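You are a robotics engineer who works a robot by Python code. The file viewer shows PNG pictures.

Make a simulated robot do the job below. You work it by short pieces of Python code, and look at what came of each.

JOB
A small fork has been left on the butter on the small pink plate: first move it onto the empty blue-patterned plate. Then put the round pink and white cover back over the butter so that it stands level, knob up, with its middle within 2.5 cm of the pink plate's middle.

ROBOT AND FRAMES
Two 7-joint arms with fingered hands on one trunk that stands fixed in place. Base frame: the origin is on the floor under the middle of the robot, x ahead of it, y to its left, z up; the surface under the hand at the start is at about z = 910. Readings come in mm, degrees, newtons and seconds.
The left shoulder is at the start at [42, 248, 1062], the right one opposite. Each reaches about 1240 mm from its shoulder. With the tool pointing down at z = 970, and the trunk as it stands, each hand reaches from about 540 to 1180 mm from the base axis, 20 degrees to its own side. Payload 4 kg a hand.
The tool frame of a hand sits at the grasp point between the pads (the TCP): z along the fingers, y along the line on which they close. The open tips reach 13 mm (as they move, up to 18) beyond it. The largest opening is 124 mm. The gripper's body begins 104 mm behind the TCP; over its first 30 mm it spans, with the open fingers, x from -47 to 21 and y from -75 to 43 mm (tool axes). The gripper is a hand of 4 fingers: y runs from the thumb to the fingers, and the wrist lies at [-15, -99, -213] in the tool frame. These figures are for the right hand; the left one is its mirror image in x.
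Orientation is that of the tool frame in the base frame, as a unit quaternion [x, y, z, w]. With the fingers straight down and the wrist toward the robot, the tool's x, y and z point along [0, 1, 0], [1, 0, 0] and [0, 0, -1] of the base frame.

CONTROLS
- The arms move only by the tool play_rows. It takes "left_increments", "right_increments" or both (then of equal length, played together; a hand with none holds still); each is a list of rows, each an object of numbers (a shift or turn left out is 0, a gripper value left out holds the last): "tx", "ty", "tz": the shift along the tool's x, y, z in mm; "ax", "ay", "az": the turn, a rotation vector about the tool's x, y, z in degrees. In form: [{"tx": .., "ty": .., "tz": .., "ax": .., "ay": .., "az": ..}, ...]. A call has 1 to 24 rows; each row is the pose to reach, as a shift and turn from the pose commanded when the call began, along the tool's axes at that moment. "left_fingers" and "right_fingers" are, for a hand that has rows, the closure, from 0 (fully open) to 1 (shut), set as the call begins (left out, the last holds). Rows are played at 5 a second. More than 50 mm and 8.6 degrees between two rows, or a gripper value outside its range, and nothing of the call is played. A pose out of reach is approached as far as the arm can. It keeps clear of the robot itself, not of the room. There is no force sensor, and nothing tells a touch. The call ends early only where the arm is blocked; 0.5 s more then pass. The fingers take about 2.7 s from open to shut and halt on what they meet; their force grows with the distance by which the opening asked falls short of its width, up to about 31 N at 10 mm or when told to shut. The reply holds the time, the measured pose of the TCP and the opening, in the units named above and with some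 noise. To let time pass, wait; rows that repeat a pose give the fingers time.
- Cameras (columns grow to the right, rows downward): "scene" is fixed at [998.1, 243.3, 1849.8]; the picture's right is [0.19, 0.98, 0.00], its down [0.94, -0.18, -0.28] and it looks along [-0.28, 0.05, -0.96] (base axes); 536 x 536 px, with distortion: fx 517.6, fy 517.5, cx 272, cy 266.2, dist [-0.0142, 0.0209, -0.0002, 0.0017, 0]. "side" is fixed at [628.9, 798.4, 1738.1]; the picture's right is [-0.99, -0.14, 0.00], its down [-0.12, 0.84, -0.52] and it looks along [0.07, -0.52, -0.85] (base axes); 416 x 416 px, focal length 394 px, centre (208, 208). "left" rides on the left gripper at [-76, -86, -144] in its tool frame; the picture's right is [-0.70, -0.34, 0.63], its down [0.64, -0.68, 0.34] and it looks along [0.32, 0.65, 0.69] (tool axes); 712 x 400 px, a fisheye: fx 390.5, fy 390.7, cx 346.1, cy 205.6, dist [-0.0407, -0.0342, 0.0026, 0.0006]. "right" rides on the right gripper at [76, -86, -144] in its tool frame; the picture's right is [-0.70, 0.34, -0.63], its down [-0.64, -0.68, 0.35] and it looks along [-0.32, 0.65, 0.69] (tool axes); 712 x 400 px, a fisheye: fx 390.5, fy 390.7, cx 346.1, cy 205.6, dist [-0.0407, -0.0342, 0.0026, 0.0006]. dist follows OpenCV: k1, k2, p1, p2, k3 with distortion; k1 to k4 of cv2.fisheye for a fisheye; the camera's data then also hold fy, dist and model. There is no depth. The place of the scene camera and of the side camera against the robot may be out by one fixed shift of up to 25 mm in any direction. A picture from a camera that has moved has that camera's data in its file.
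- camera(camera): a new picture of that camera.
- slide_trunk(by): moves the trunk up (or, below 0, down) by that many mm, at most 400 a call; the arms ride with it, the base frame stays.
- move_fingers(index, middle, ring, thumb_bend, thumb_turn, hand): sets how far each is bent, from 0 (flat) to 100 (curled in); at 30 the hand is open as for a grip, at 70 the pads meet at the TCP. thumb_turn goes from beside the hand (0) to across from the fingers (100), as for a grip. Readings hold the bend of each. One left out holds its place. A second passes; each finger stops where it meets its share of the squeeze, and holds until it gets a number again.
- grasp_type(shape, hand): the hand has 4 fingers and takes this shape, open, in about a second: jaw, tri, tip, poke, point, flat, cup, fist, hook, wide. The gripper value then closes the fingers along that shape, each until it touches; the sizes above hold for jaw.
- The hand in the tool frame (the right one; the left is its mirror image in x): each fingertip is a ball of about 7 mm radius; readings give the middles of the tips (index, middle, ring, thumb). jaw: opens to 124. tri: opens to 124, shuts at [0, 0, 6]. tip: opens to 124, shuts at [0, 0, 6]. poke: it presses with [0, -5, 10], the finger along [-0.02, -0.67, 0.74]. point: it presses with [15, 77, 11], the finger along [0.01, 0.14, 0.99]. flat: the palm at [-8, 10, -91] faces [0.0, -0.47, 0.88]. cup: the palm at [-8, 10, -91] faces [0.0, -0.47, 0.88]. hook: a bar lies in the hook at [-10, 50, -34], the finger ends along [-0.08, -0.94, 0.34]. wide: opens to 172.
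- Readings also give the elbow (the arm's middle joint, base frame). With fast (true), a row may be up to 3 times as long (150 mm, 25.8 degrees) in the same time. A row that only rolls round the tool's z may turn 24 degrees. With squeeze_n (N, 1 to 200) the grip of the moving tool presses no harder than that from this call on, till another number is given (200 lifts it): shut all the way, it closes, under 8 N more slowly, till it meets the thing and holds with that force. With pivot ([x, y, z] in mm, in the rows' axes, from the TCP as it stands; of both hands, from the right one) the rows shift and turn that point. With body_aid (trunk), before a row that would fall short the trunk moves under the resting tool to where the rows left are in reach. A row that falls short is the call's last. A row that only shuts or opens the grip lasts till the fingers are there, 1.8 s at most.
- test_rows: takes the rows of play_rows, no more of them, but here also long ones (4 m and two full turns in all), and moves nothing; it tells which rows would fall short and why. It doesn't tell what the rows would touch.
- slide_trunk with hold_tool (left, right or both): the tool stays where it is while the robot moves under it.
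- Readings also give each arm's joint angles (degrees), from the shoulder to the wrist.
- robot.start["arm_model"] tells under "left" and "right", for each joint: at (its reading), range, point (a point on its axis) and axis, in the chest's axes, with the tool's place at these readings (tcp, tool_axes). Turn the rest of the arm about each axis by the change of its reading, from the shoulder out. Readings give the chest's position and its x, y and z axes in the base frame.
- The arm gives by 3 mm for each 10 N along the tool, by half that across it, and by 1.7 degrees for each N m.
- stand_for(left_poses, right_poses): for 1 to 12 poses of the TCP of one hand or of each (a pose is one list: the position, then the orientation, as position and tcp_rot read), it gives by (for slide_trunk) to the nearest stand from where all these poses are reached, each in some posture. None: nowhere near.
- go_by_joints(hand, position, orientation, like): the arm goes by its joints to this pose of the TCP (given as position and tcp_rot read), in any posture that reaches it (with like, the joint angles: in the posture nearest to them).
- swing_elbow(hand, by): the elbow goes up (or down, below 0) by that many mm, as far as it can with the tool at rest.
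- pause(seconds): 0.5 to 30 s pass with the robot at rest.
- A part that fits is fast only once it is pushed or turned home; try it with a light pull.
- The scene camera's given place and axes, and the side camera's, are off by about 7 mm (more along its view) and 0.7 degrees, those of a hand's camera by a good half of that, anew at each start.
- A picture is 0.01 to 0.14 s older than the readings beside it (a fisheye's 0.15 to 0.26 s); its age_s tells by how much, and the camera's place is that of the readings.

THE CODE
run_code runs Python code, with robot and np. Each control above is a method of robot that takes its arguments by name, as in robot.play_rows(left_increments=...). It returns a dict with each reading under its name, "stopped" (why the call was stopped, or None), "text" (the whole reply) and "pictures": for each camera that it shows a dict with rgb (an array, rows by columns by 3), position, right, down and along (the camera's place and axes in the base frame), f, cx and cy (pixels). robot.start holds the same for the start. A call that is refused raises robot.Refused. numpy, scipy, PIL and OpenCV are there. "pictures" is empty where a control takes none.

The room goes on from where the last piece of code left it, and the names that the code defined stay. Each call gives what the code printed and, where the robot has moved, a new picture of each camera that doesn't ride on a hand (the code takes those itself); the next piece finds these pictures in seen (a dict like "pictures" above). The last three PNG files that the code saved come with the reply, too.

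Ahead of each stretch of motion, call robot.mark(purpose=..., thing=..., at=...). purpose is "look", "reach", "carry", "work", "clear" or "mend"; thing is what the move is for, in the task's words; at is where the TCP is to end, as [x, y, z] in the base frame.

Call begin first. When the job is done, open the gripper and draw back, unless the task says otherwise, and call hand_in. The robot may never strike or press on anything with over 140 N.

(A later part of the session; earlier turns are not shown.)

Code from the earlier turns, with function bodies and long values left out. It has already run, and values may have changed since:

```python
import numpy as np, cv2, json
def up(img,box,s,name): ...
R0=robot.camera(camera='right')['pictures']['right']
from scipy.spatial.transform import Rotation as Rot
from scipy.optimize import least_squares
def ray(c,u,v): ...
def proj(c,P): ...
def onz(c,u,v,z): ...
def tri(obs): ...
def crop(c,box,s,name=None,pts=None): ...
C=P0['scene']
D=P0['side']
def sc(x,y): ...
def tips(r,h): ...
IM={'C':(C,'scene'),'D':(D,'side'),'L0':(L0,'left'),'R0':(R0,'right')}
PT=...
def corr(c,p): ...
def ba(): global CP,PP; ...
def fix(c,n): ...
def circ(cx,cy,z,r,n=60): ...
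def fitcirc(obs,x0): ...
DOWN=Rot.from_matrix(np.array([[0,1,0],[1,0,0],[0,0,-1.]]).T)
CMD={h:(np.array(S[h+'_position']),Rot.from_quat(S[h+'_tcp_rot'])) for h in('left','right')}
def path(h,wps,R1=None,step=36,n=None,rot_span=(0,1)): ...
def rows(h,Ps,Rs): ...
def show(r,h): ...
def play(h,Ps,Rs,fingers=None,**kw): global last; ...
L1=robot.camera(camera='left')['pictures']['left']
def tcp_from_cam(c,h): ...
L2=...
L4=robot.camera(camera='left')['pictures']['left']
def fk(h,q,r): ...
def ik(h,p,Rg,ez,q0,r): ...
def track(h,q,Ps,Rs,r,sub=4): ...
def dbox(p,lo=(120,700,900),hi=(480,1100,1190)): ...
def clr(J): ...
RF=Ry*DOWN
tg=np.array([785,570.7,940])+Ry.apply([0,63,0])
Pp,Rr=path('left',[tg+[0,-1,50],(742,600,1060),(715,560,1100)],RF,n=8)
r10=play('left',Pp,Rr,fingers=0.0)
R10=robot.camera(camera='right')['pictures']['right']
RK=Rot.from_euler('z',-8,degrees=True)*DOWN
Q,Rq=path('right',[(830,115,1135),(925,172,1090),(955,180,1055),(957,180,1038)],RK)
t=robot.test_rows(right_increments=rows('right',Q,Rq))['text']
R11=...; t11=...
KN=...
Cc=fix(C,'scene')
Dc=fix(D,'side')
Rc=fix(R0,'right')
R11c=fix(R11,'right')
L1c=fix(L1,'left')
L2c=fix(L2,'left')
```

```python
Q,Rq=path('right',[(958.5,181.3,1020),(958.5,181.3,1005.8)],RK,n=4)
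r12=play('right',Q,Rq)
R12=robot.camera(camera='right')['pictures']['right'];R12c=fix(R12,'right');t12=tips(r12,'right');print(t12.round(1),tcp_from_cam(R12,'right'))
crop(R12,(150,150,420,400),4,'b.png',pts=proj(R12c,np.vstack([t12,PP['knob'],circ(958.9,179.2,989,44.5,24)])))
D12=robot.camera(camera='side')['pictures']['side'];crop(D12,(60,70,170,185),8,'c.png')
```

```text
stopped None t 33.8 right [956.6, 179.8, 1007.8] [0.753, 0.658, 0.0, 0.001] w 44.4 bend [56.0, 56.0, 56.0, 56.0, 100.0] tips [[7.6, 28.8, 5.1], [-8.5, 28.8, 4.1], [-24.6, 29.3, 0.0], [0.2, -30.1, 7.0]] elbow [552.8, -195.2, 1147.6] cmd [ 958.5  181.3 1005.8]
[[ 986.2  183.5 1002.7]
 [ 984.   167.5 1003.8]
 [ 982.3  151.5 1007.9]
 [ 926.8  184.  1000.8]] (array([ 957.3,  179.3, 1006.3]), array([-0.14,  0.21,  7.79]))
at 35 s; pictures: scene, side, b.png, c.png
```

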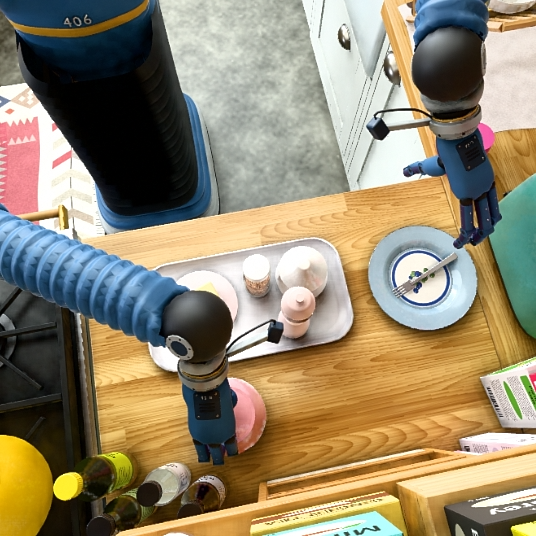

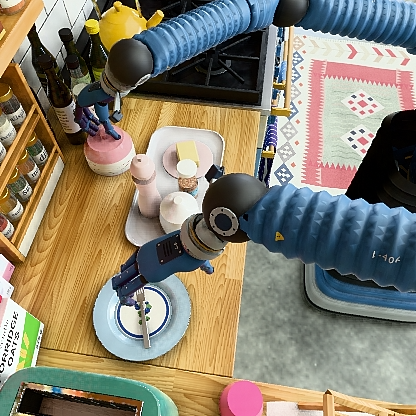

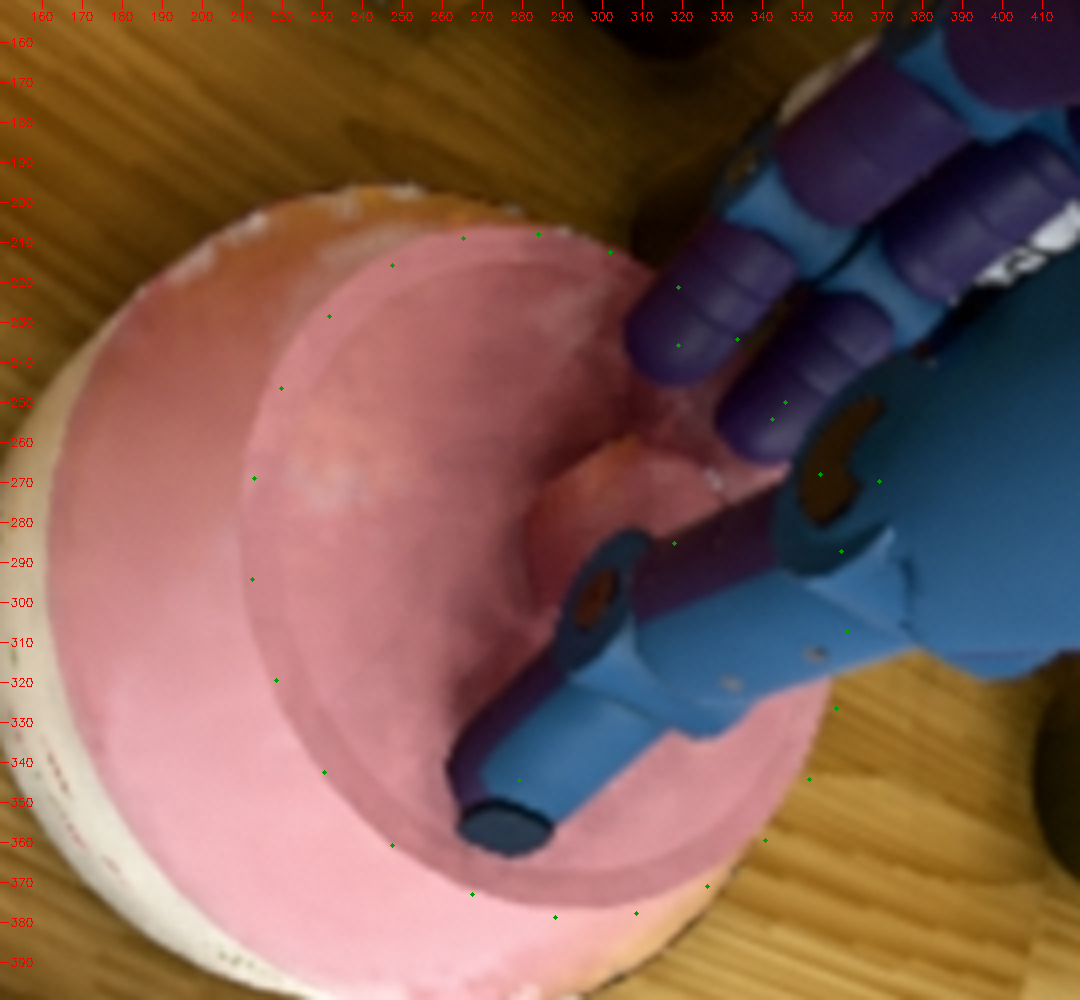

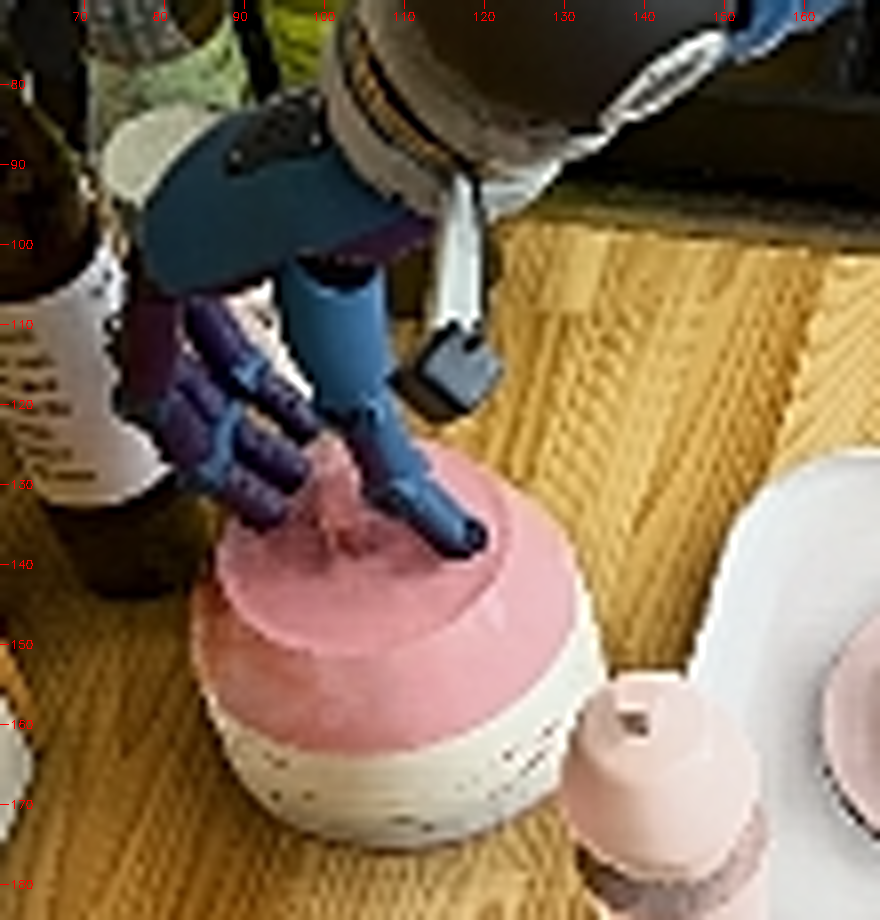

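```python
p=np.array([958.3,181.3,1005.8])
r13=play('right',[p]*5,[RK]*5,fingers=1.0,squeeze_n=25)
R13=robot.camera(camera='right')['pictures']['right'];R13c=fix(R13,'right');t13=tips(r13,'right');print(t13.round(1),tcp_from_cam(R13,'right'))
crop(R13,(150,150,420,400),4,'b.png')
D13=robot.camera(camera='side')['pictures']['side'];crop(D13,(60,70,170,185),8,'c.png')
```

```text
stopped None t 39.7 right [958.6, 180.3, 1008.4] [0.755, 0.656, -0.001, 0.002] w 16.2 bend [63.0, 63.0, 68.0, 65.0, 100.0] tips [[8.4, 16.5, 4.6], [-8.9, 17.4, 5.3], [-25.0, 11.3, 0.1], [-1.1, -12.9, 6.9]] elbow [553.0, -193.6, 1148.9] cmd [ 958.3  181.3 1005.8]
[[ 976.1  186.3 1003.8]
 [ 974.6  169.  1003.2]
 [ 966.3  154.  1008.4]
 [ 945.7  181.  1001.5]] (array([ 956.9,  179.7, 1007.8]), array([-0.09,  0.09,  7.96]))
at 41 s; pictures: scene, side, b.png, c.png
```

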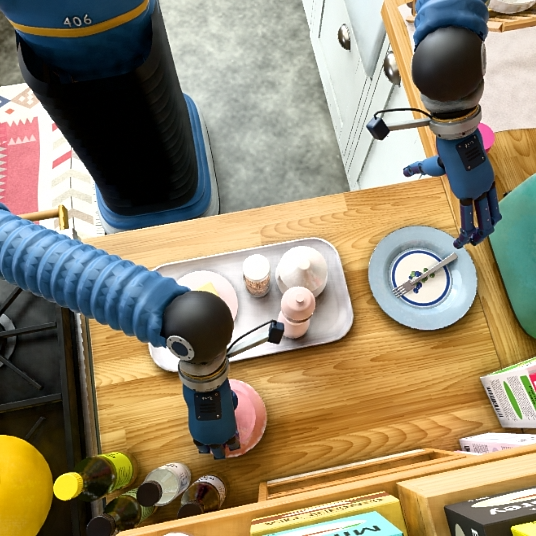

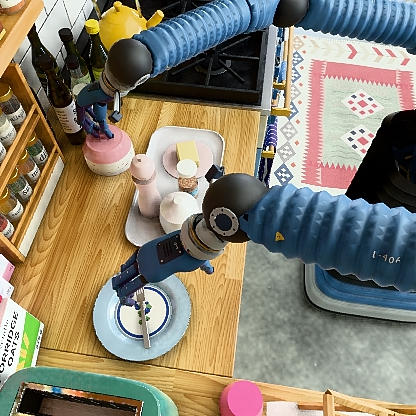

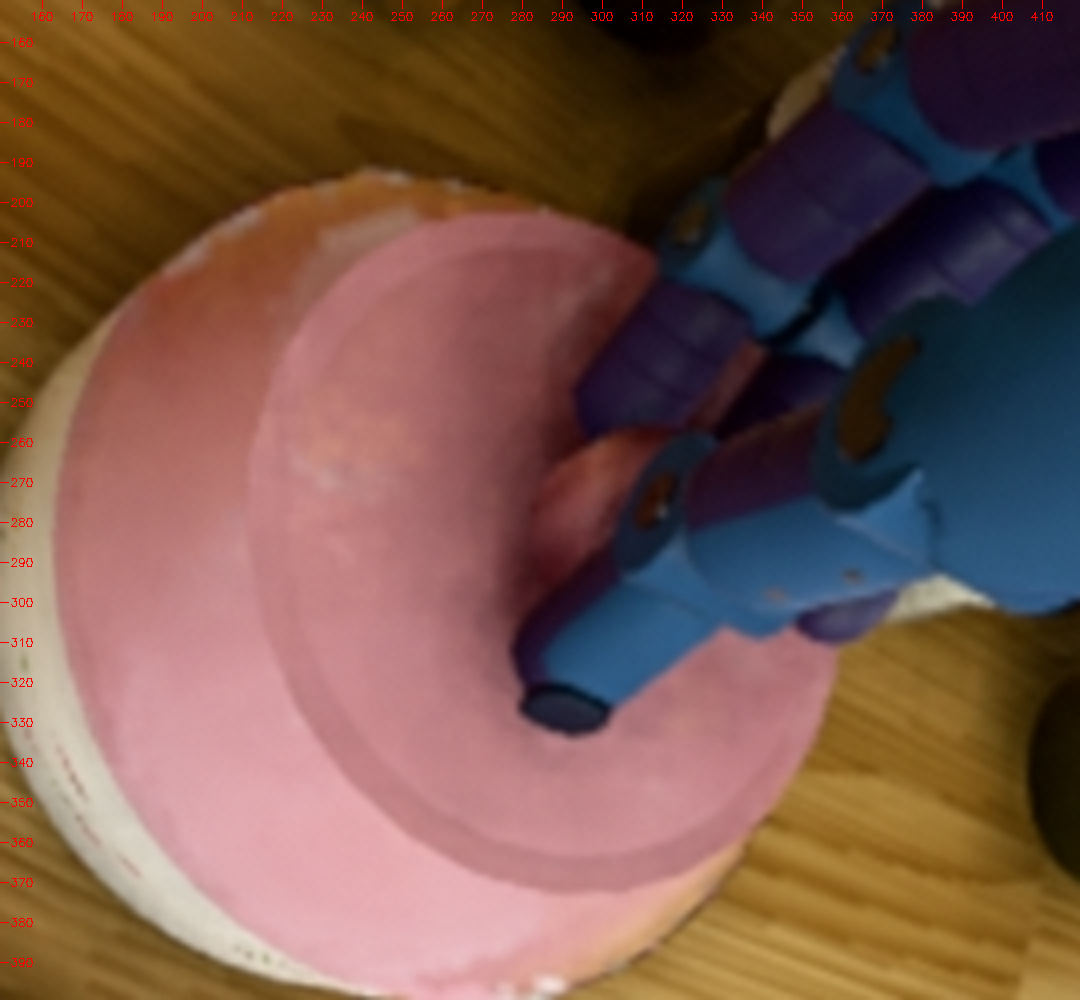

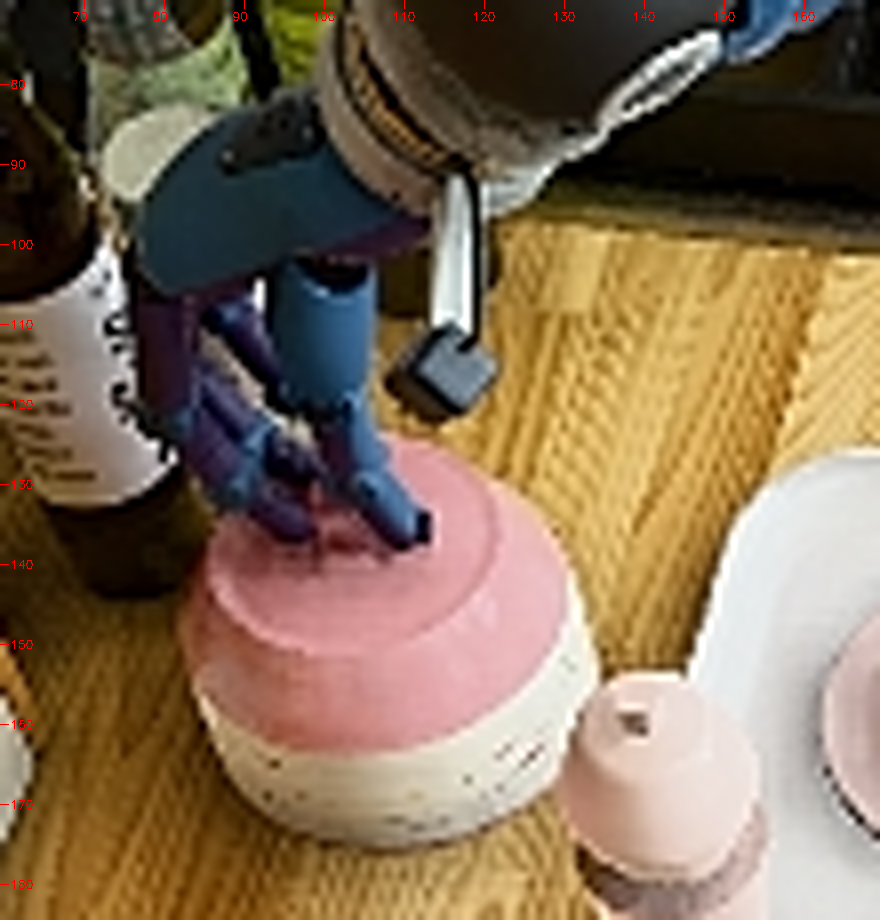

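```python
robot.mark(purpose='carry',thing='round pink and white cover',at=[757,163,1018])
Q,Rq=path('right',[(958,181.3,1020),(955,181,1040)],RK,n=5)
r14=play('right',Q,Rq)
R14=robot.camera(camera='right')['pictures']['right'];R14c=fix(R14,'right')
crop(R14,(110,150,420,400),4,'b.png')
D14=robot.camera(camera='side')['pictures']['side'];crop(D14,(60,70,170,185),8,'c.png')
L14=robot.camera(camera='left')['pictures']['left'];crop(L14,(0,0,712,400),2,'a.png')
```

```text
stopped None t 41.8 right [954.9, 179.0, 1042.4] [0.755, 0.656, -0.001, 0.002] w 18.7 bend [63.0, 63.0, 68.0, 64.0, 100.0] tips [[8.4, 16.5, 4.6], [-8.9, 17.4, 5.3], [-25.0, 11.3, 0.1], [0.9, -12.6, 8.4]] elbow [548.0, -192.8, 1168.6] cmd [ 955.  181. 1040.]
at 43 s; pictures: scene, side, b.png, c.png, a.png
```

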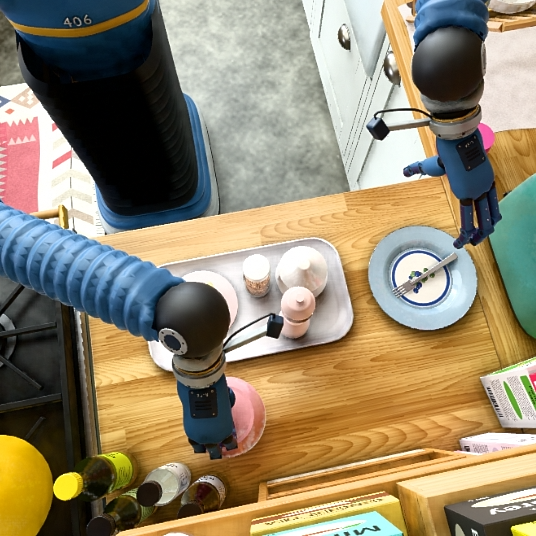

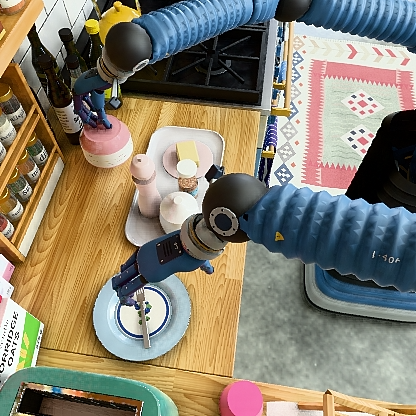

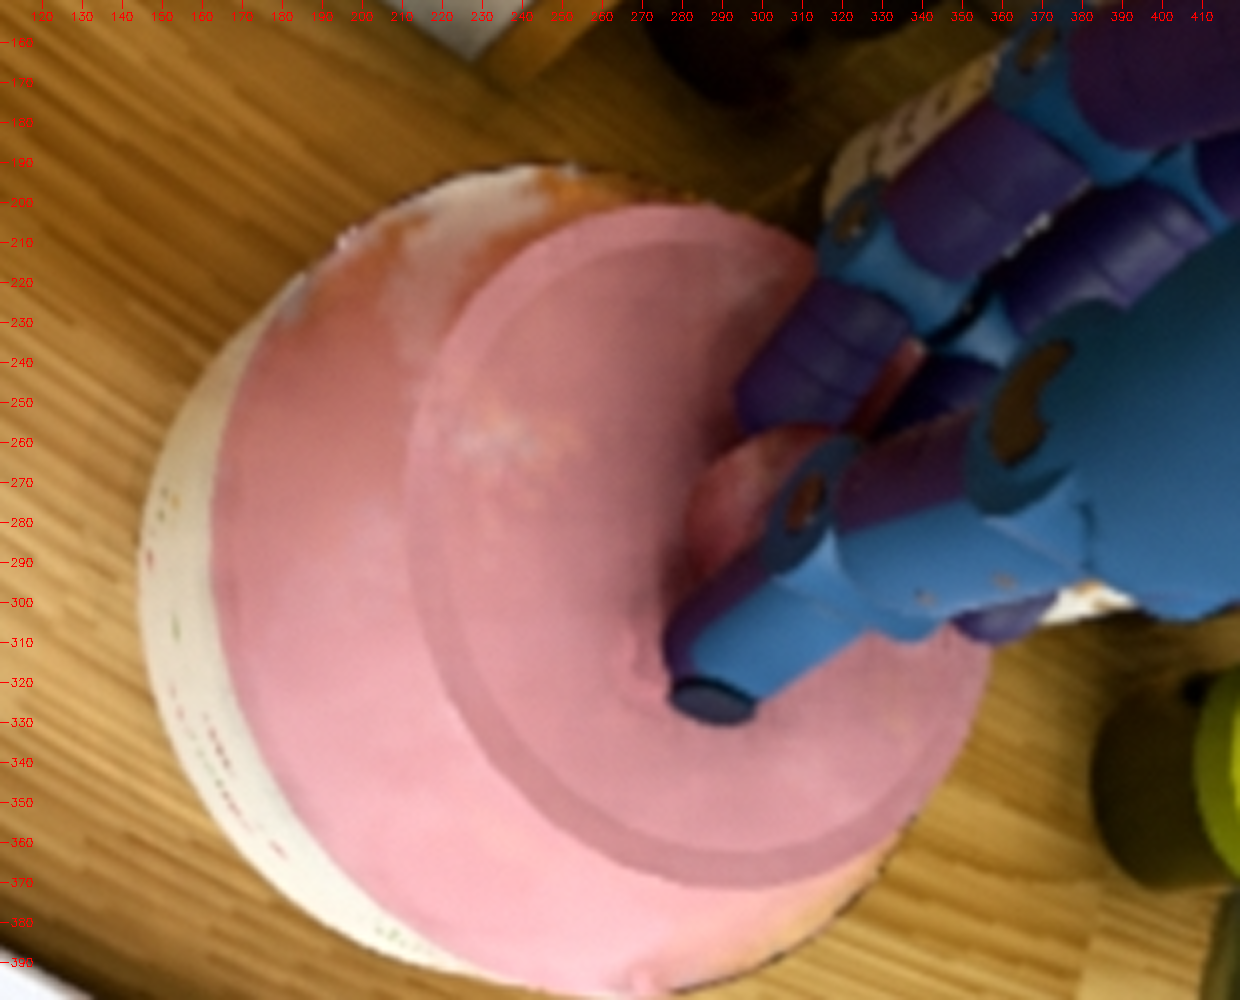

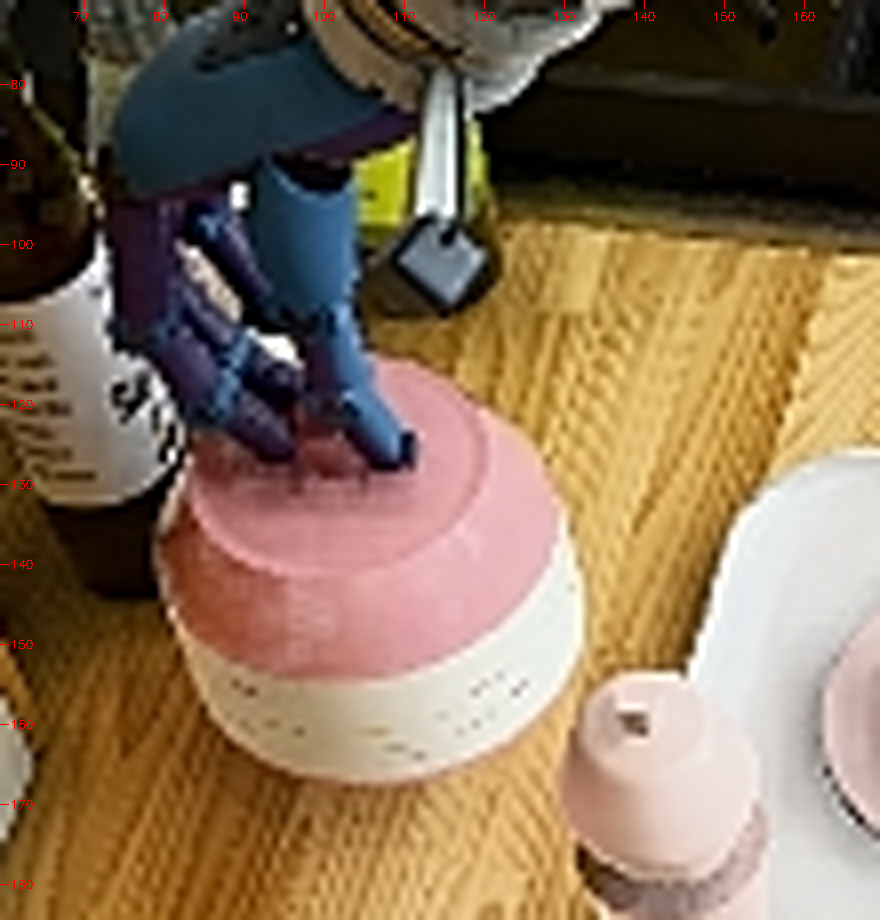

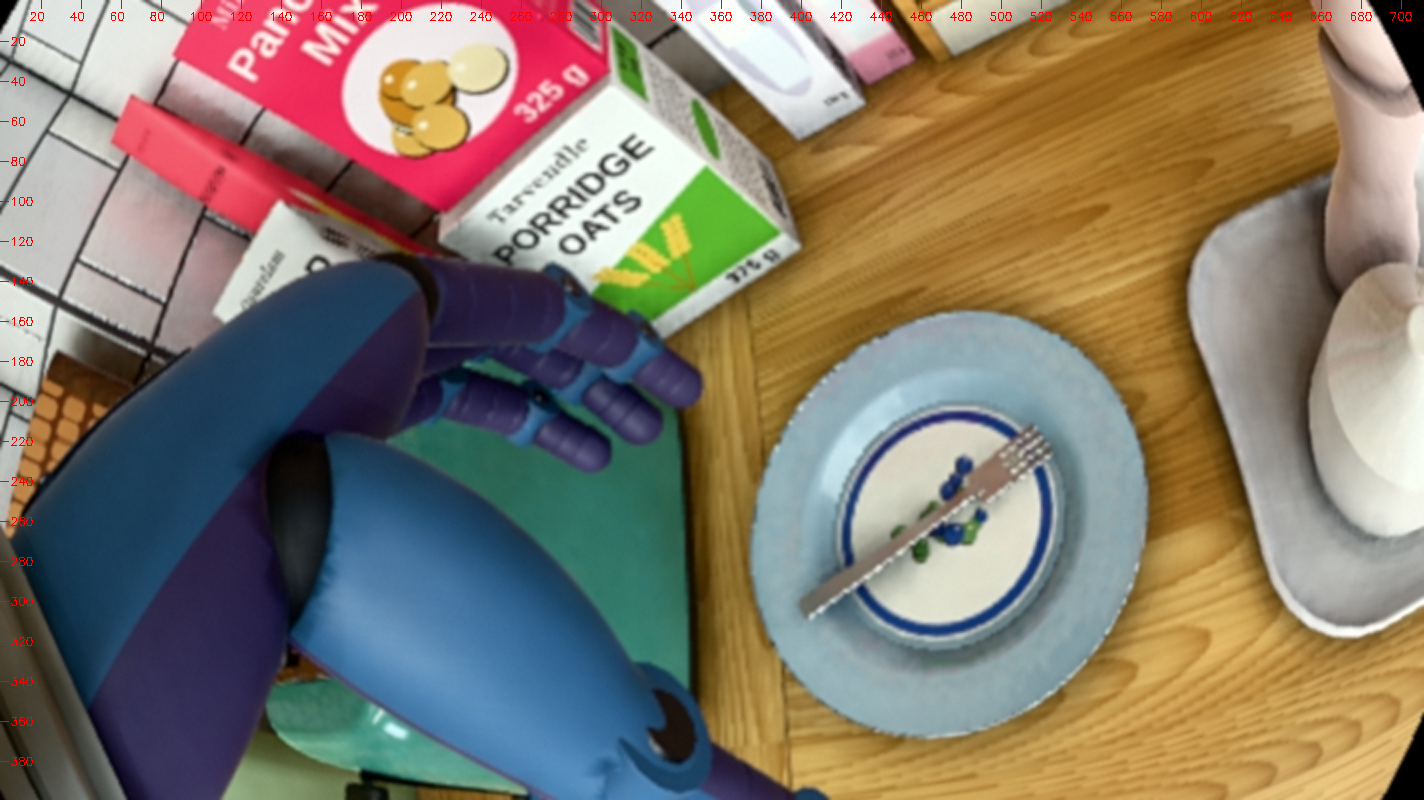

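```python
Q,Rq=path('right',[(938,178,1066),(860,170,1078),(780,164.5,1074),(757,163.5,1066)],RK,step=26)
o_=track('right',r14['right_joint angles'],Q,Rq,r14);print(len(Q),o_[-1][0].round(0),o_[-1][1][3:6].round(0).tolist())
t=robot.test_rows(right_increments=rows('right',Q,Rq))['text'];print(t)
if t.startswith('every row'):
    r15=play('right',Q,Rq)
    R15=robot.camera(camera='right')['pictures']['right'];R15c=fix(R15,'right')
    D15=robot.camera(camera='side')['pictures']['side'];C15=robot.camera(camera='scene')['pictures']['scene']
    crop(R15,(60,130,420,400),3,'a.png');crop(D15,(140,90,240,200),8,'b.png');crop(C15,(140,230,280,360),7,'c.png')
```

```text
11 [ 114.   10.  -83.   88. -113.   96.  -97.] [[544.0, -298.0, 1193.0], [604.0, -155.0, 1227.0], [657.0, 162.0, 1279.0]]
every row is in reach
right fingertips at the last pose, as now bent (base frame): [[775.0, 168.0, 1062.0], [772.0, 150.0, 1062.0], [764.0, 135.0, 1067.0], [744.0, 164.0, 1059.0]]
stopped None t 47.8 right [755.1, 161.6, 1066.9] [0.755, 0.656, -0.001, 0.002] w 18.6 bend [63.0, 63.0, 68.0, 64.0, 100.0] tips [[8.4, 16.5, 4.6], [-8.9, 17.4, 5.3], [-25.0, 11.3, 0.1], [0.9, -12.6, 8.4]] elbow [545.7, -303.5, 1187.3] cmd [ 757.   163.5 1066. ]
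at 48 s; pictures: scene, side, a.png, b.png, c.png
```

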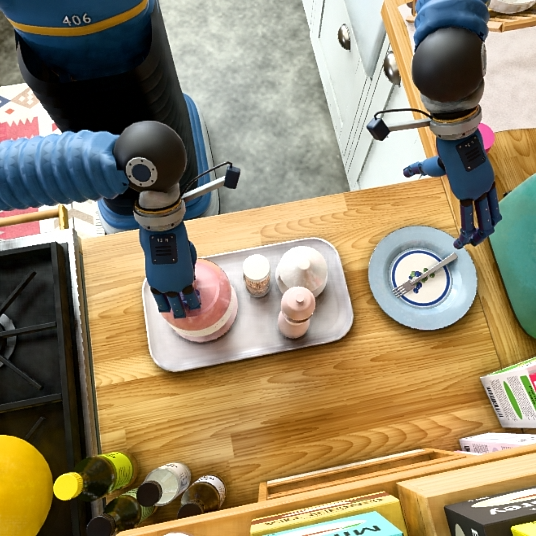

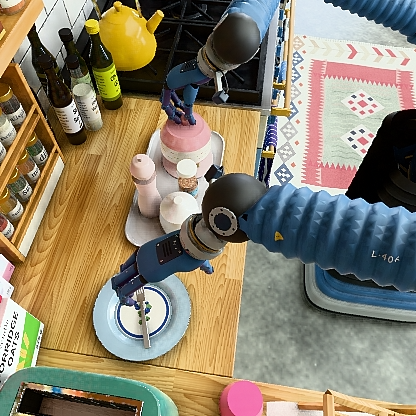

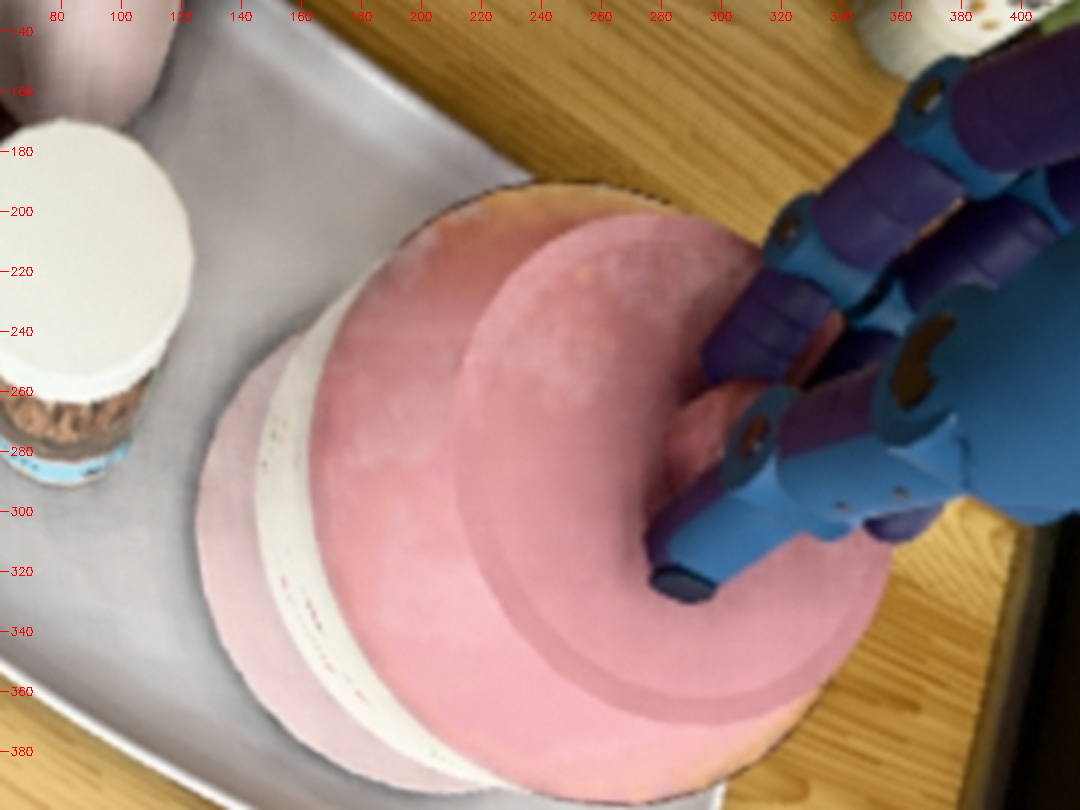

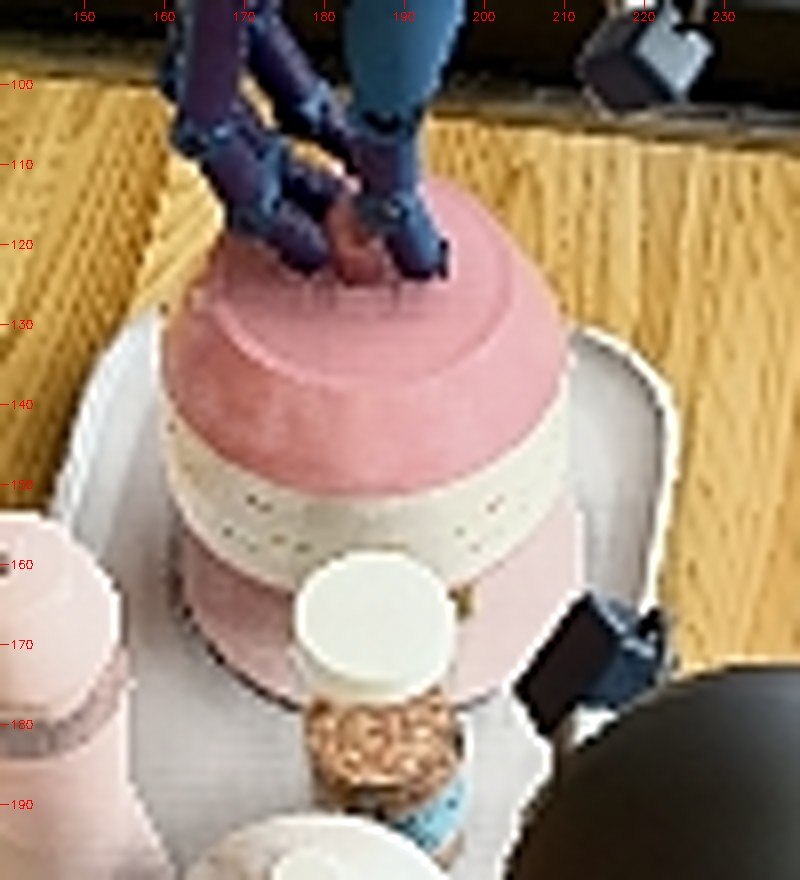

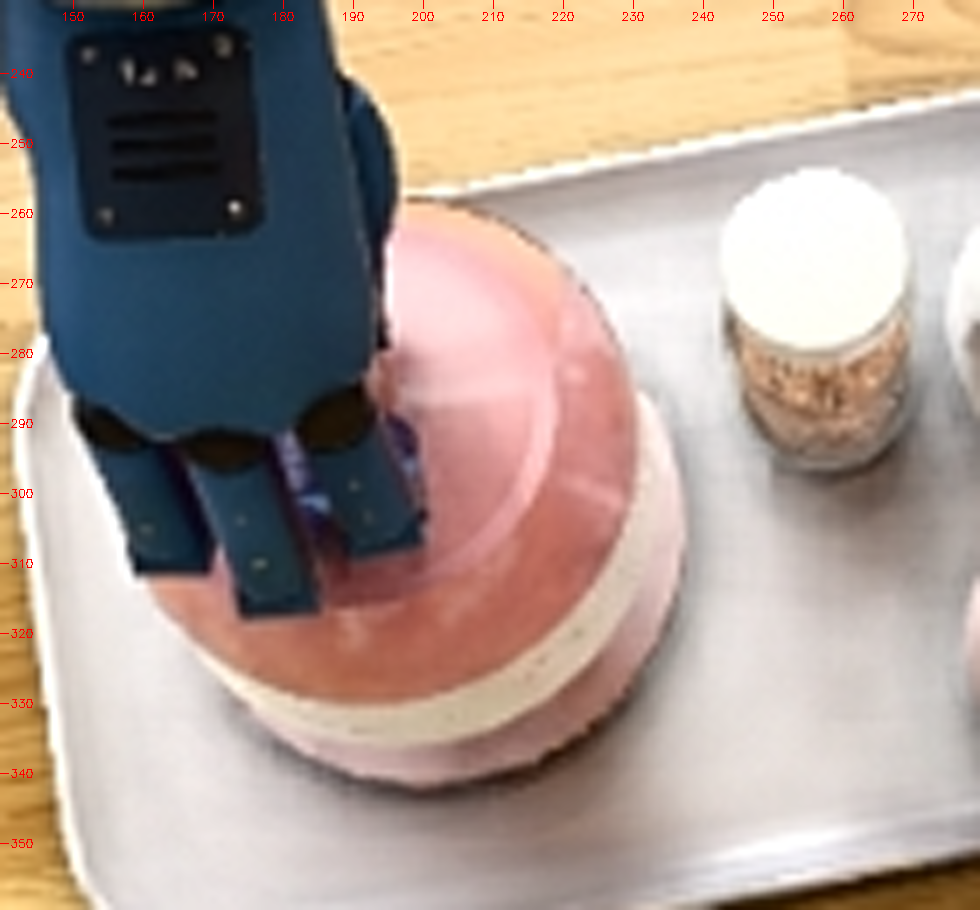

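```python
def dcirc(c,pts,Pw):
    uv=proj(c,Pw);return [np.min(np.linalg.norm(uv-p,axis=1)) for p in pts]
def ringres(c,pts,ctr,n,r):
    out=[]
    for u,v in pts:
        o,d=ray(c,u,v);p=o+d*((ctr-o)@n)/(d@n);out.append(np.linalg.norm(p-ctr)-r)
    return out
band0=[(Rc,[(149,55),(160,80),(180,94),(203,99),(222,96)]),(Dc,[(86,155),(102,163.7),(120,160),(133,148)]),(L1c,[(412.5,65),(405,102),(380,134),(332,155.7)]),(R11c,[(149,295),(160,352),(157,258),(195,389)])]
b=least_squares(lambda x:sum([ringres(c,p,np.array([958.7,179.2,x[0]]),np.array([0,0,1.]),x[1]) for c,p in band0],[]),[960,60]);print('band',b.x,b.fun.round(1))
hb,rb=b.x[0]-989,b.x[1]
def coverfit(top,band,x0):
    def res(x):
        n=Rot.from_rotvec(np.radians([x[3],x[4],0])).apply([0,0,1]);r=[]
        for c,p in top:r+=ringres(c,p,x[:3],n,44.5)
        for c,p in band:r+=ringres(c,p,x[:3]+hb*n,n,rb)
        return r
    o=least_squares(res,x0);x=o.x;n=Rot.from_rotvec(np.radians([x[3],x[4],0])).apply([0,0,1])
    print('top centre',x[:3].round(1),'tilt',x[3:].round(1),'bottom centre',(x[:3]-78*n).round(1),'res',np.round(o.fun,1));return x
xc=coverfit([(R15c,[(211,282),(275,200.5),(232,221),(294,371),(235,345),(345,344)]),(Dc,[(185,138.3),(204,123),(166,128)]),(Cc,[(219,288),(190,316),(212,306)])],
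 [(R15c,[(162.5,287),(172,335),(168,250),(200,375)]),(Dc,[(186,151.7),(165,143.5),(206,143)]),(Cc,[(192,330),(230.5,295),(218,319)])],[757,162,1047,0,0])
print('pink',fitcirc([(Cc,[(201,269.7),(237.5,303),(200,341.3),(165,305)]),(R15c,[(125,302),(138,350),(175,382),(140,258)]),(L2c,[(513,130.5),(616.5,240),(492,377),(385,262),(420,175)])],[760,165,925,65]))
print(tcp_from_cam(R15,'right'))
```

```text
band [962.24262858  62.18121886] [-0.1  0.2 -0.4 -1.1 -0.9 -1.5 -0.2 -0.2  3.5 -1.3  0.2  0.6  0.1 -1.5
  1.8 -1.9  2.6]
top centre [ 760.   161.3 1048.9] tilt [-2.2  0.5] bottom centre [759.4 158.3 971. ] res [-0.6  0.7 -0.7 -0.   1.  -1.2  0.4 -0.   0.9  0.3  0.3  0.4 -0.5  0.2
 -0.3  0.6  0.2 -1.7 -0.7 -0.1  0.3 -0.7]
pink (array([759.6, 162.4, 920.1,  65.8]), array([ 1.8,  0.6, -0.5, -0.5,  1. ,  0.7, -1.6,  0.4,  1. ,  0.2, -1.8,
       -1.5,  0.2]))
(array([ 754.9,  159.2, 1066.9]), array([-0.02,  0.19,  8.01]))
at 48 s; pictures: none, as the robot has not moved
```

```python
Q,Rq=path('right',[(757,166,1045),(757,166,1014.5)],RK,n=8)
r16=play('right',Q,Rq)
R16=robot.camera(camera='right')['pictures']['right'];R16c=fix(R16,'right')
D16=robot.camera(camera='side')['pictures']['side'];C16=robot.camera(camera='scene')['pictures']['scene']
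crop(R16,(60,130,420,400),3,'a.png');crop(D16,(140,90,240,200),8,'b.png');crop(C16,(140,230,280,360),7,'c.png')
print(tcp_from_cam(R16,'right'))
```

```text
stopped None t 51.8 right [754.9, 165.3, 1018.3] [0.755, 0.656, 0.0, 0.002] w 18.2 bend [62.0, 63.0, 68.0, 64.0, 100.0] tips [[7.0, 18.3, 6.3], [-8.3, 16.8, 5.9], [-25.0, 11.3, 0.1], [0.2, -13.8, 8.1]] elbow [551.4, -304.0, 1165.3] cmd [ 757.   166.  1014.5]
(array([ 755.5,  164.9, 1018.6]), array([-0.14,  0.13,  7.83]))
at 52 s; pictures: scene, side, a.png, b.png, c.png
```

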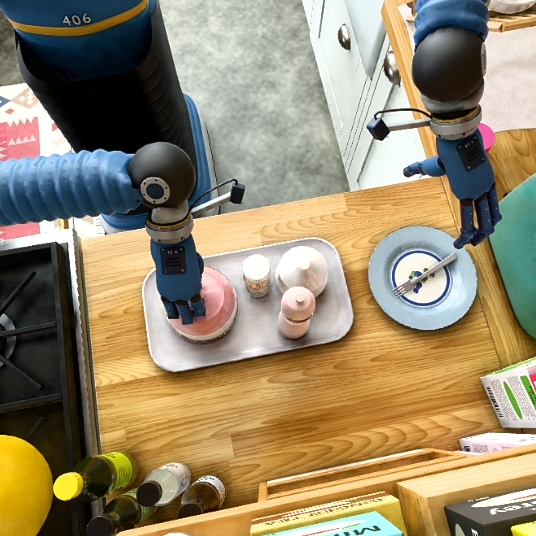

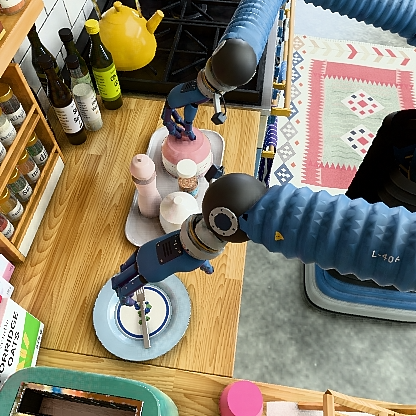

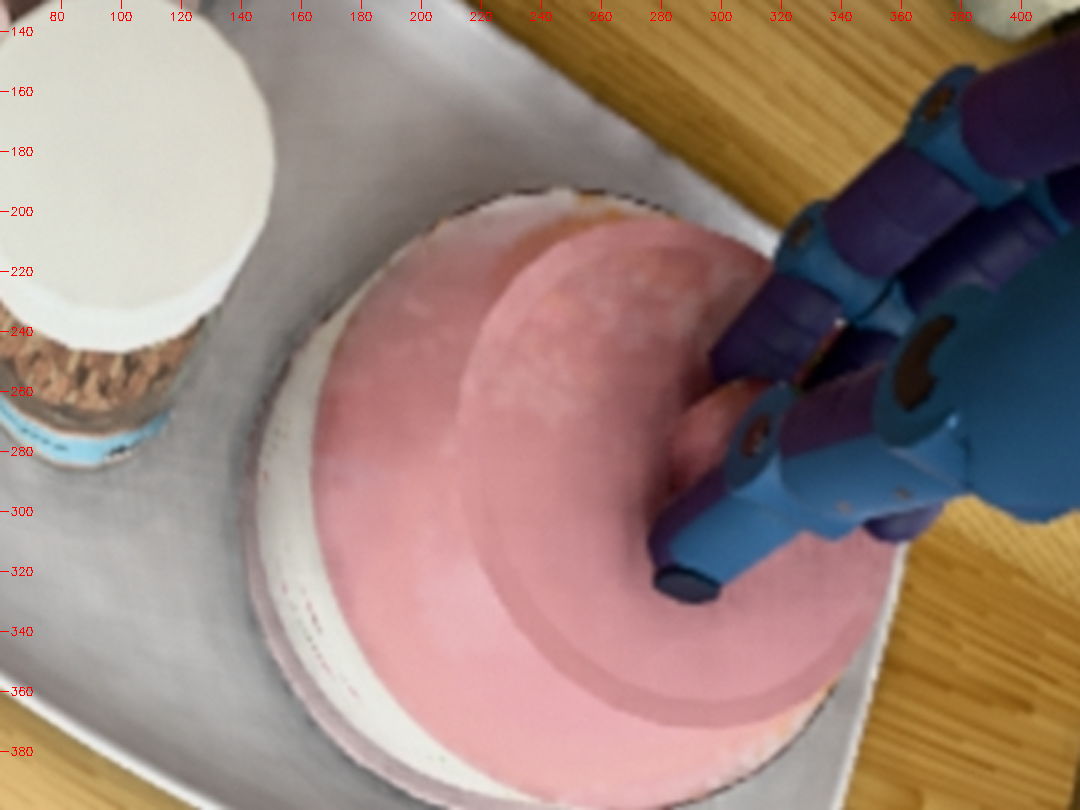

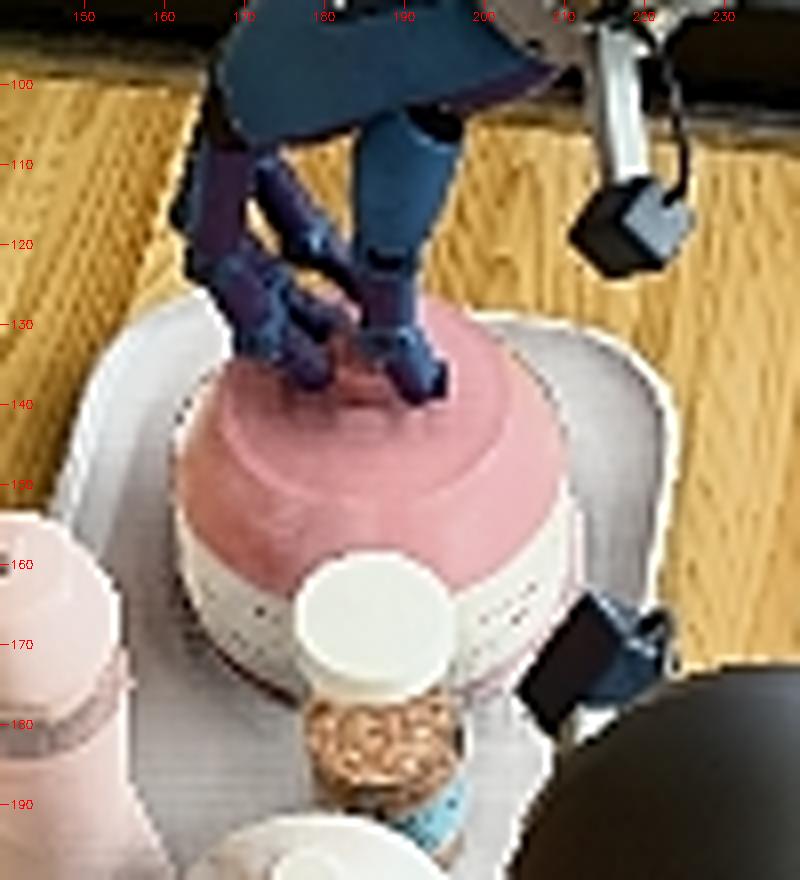

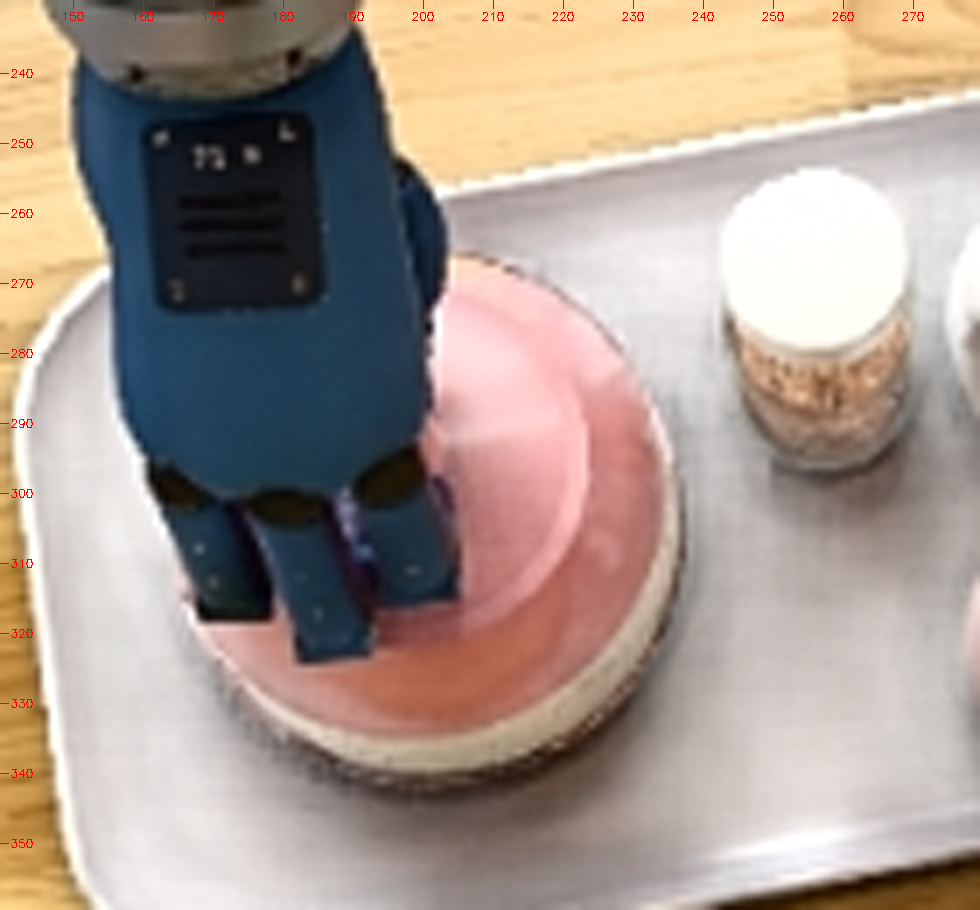

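```python
robot.mark(purpose='clear',thing='round pink and white cover',at=[700,60,1150])
p=CMD['right'][0]+[0,0,1.0]
r17=play('right',[p]*3,[RK]*3,fingers=0.62)
if r17['right_gripper_width']>36:
    Q,Rq=path('right',[(757,165,1060),(738,125,1115),(700,60,1150)],RK,n=9)
    o_=track('right',r17['right_joint angles'],Q,Rq,r17);print(o_[-1][0].round(0),o_[-1][1][3].round(0))
    t=robot.test_rows(right_increments=rows('right',Q,Rq))['text'];print(t)
    if t.startswith('every row'): r18=play('right',Q,Rq,fingers=0.0)
R18=robot.camera(camera='right')['pictures']['right'];R18c=fix(R18,'right')
D18=robot.camera(camera='side')['pictures']['side'];C18=robot.camera(camera='scene')['pictures']['scene']
crop(R18,(0,60,360,400),3,'a.png');crop(D18,(140,90,240,200),8,'b.png');crop(C18,(140,230,280,360),7,'c.png')
```

```text
stopped None t 53.7 right [756.2, 165.1, 1018.2] [0.755, 0.656, -0.001, 0.002] w 48.2 bend [55.0, 55.0, 55.0, 54.0, 100.0] tips [[7.8, 29.7, 5.3], [-9.4, 31.8, 4.5], [-24.6, 31.1, 0.0], [0.3, -31.2, 7.2]] elbow [548.7, -306.3, 1167.5] cmd [ 757.   166.  1015.5]
[ 117.   20.  -77.   99. -108.  103.  -98.] [ 515. -394. 1224.]
every row is in reach
right fingertips at the last pose, as now bent (base frame): [[731.0, 62.0, 1147.0], [729.0, 45.0, 1147.0], [727.0, 29.0, 1152.0], [668.0, 63.0, 1145.0]]
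stopped None t 56.2 right [699.8, 59.3, 1152.5] [0.755, 0.656, 0.0, 0.002] w 115.7 bend [30.0, 30.0, 30.0, 12.0, 98.0] tips [[8.4, 69.0, 5.4], [-9.3, 68.6, 5.5], [-26.5, 70.4, -1.1], [0.0, -69.5, 1.8]] elbow [504.6, -402.6, 1248.5] cmd [ 700.   60. 1150.]
at 56 s; pictures: scene, side, a.png, b.png, c.png
```

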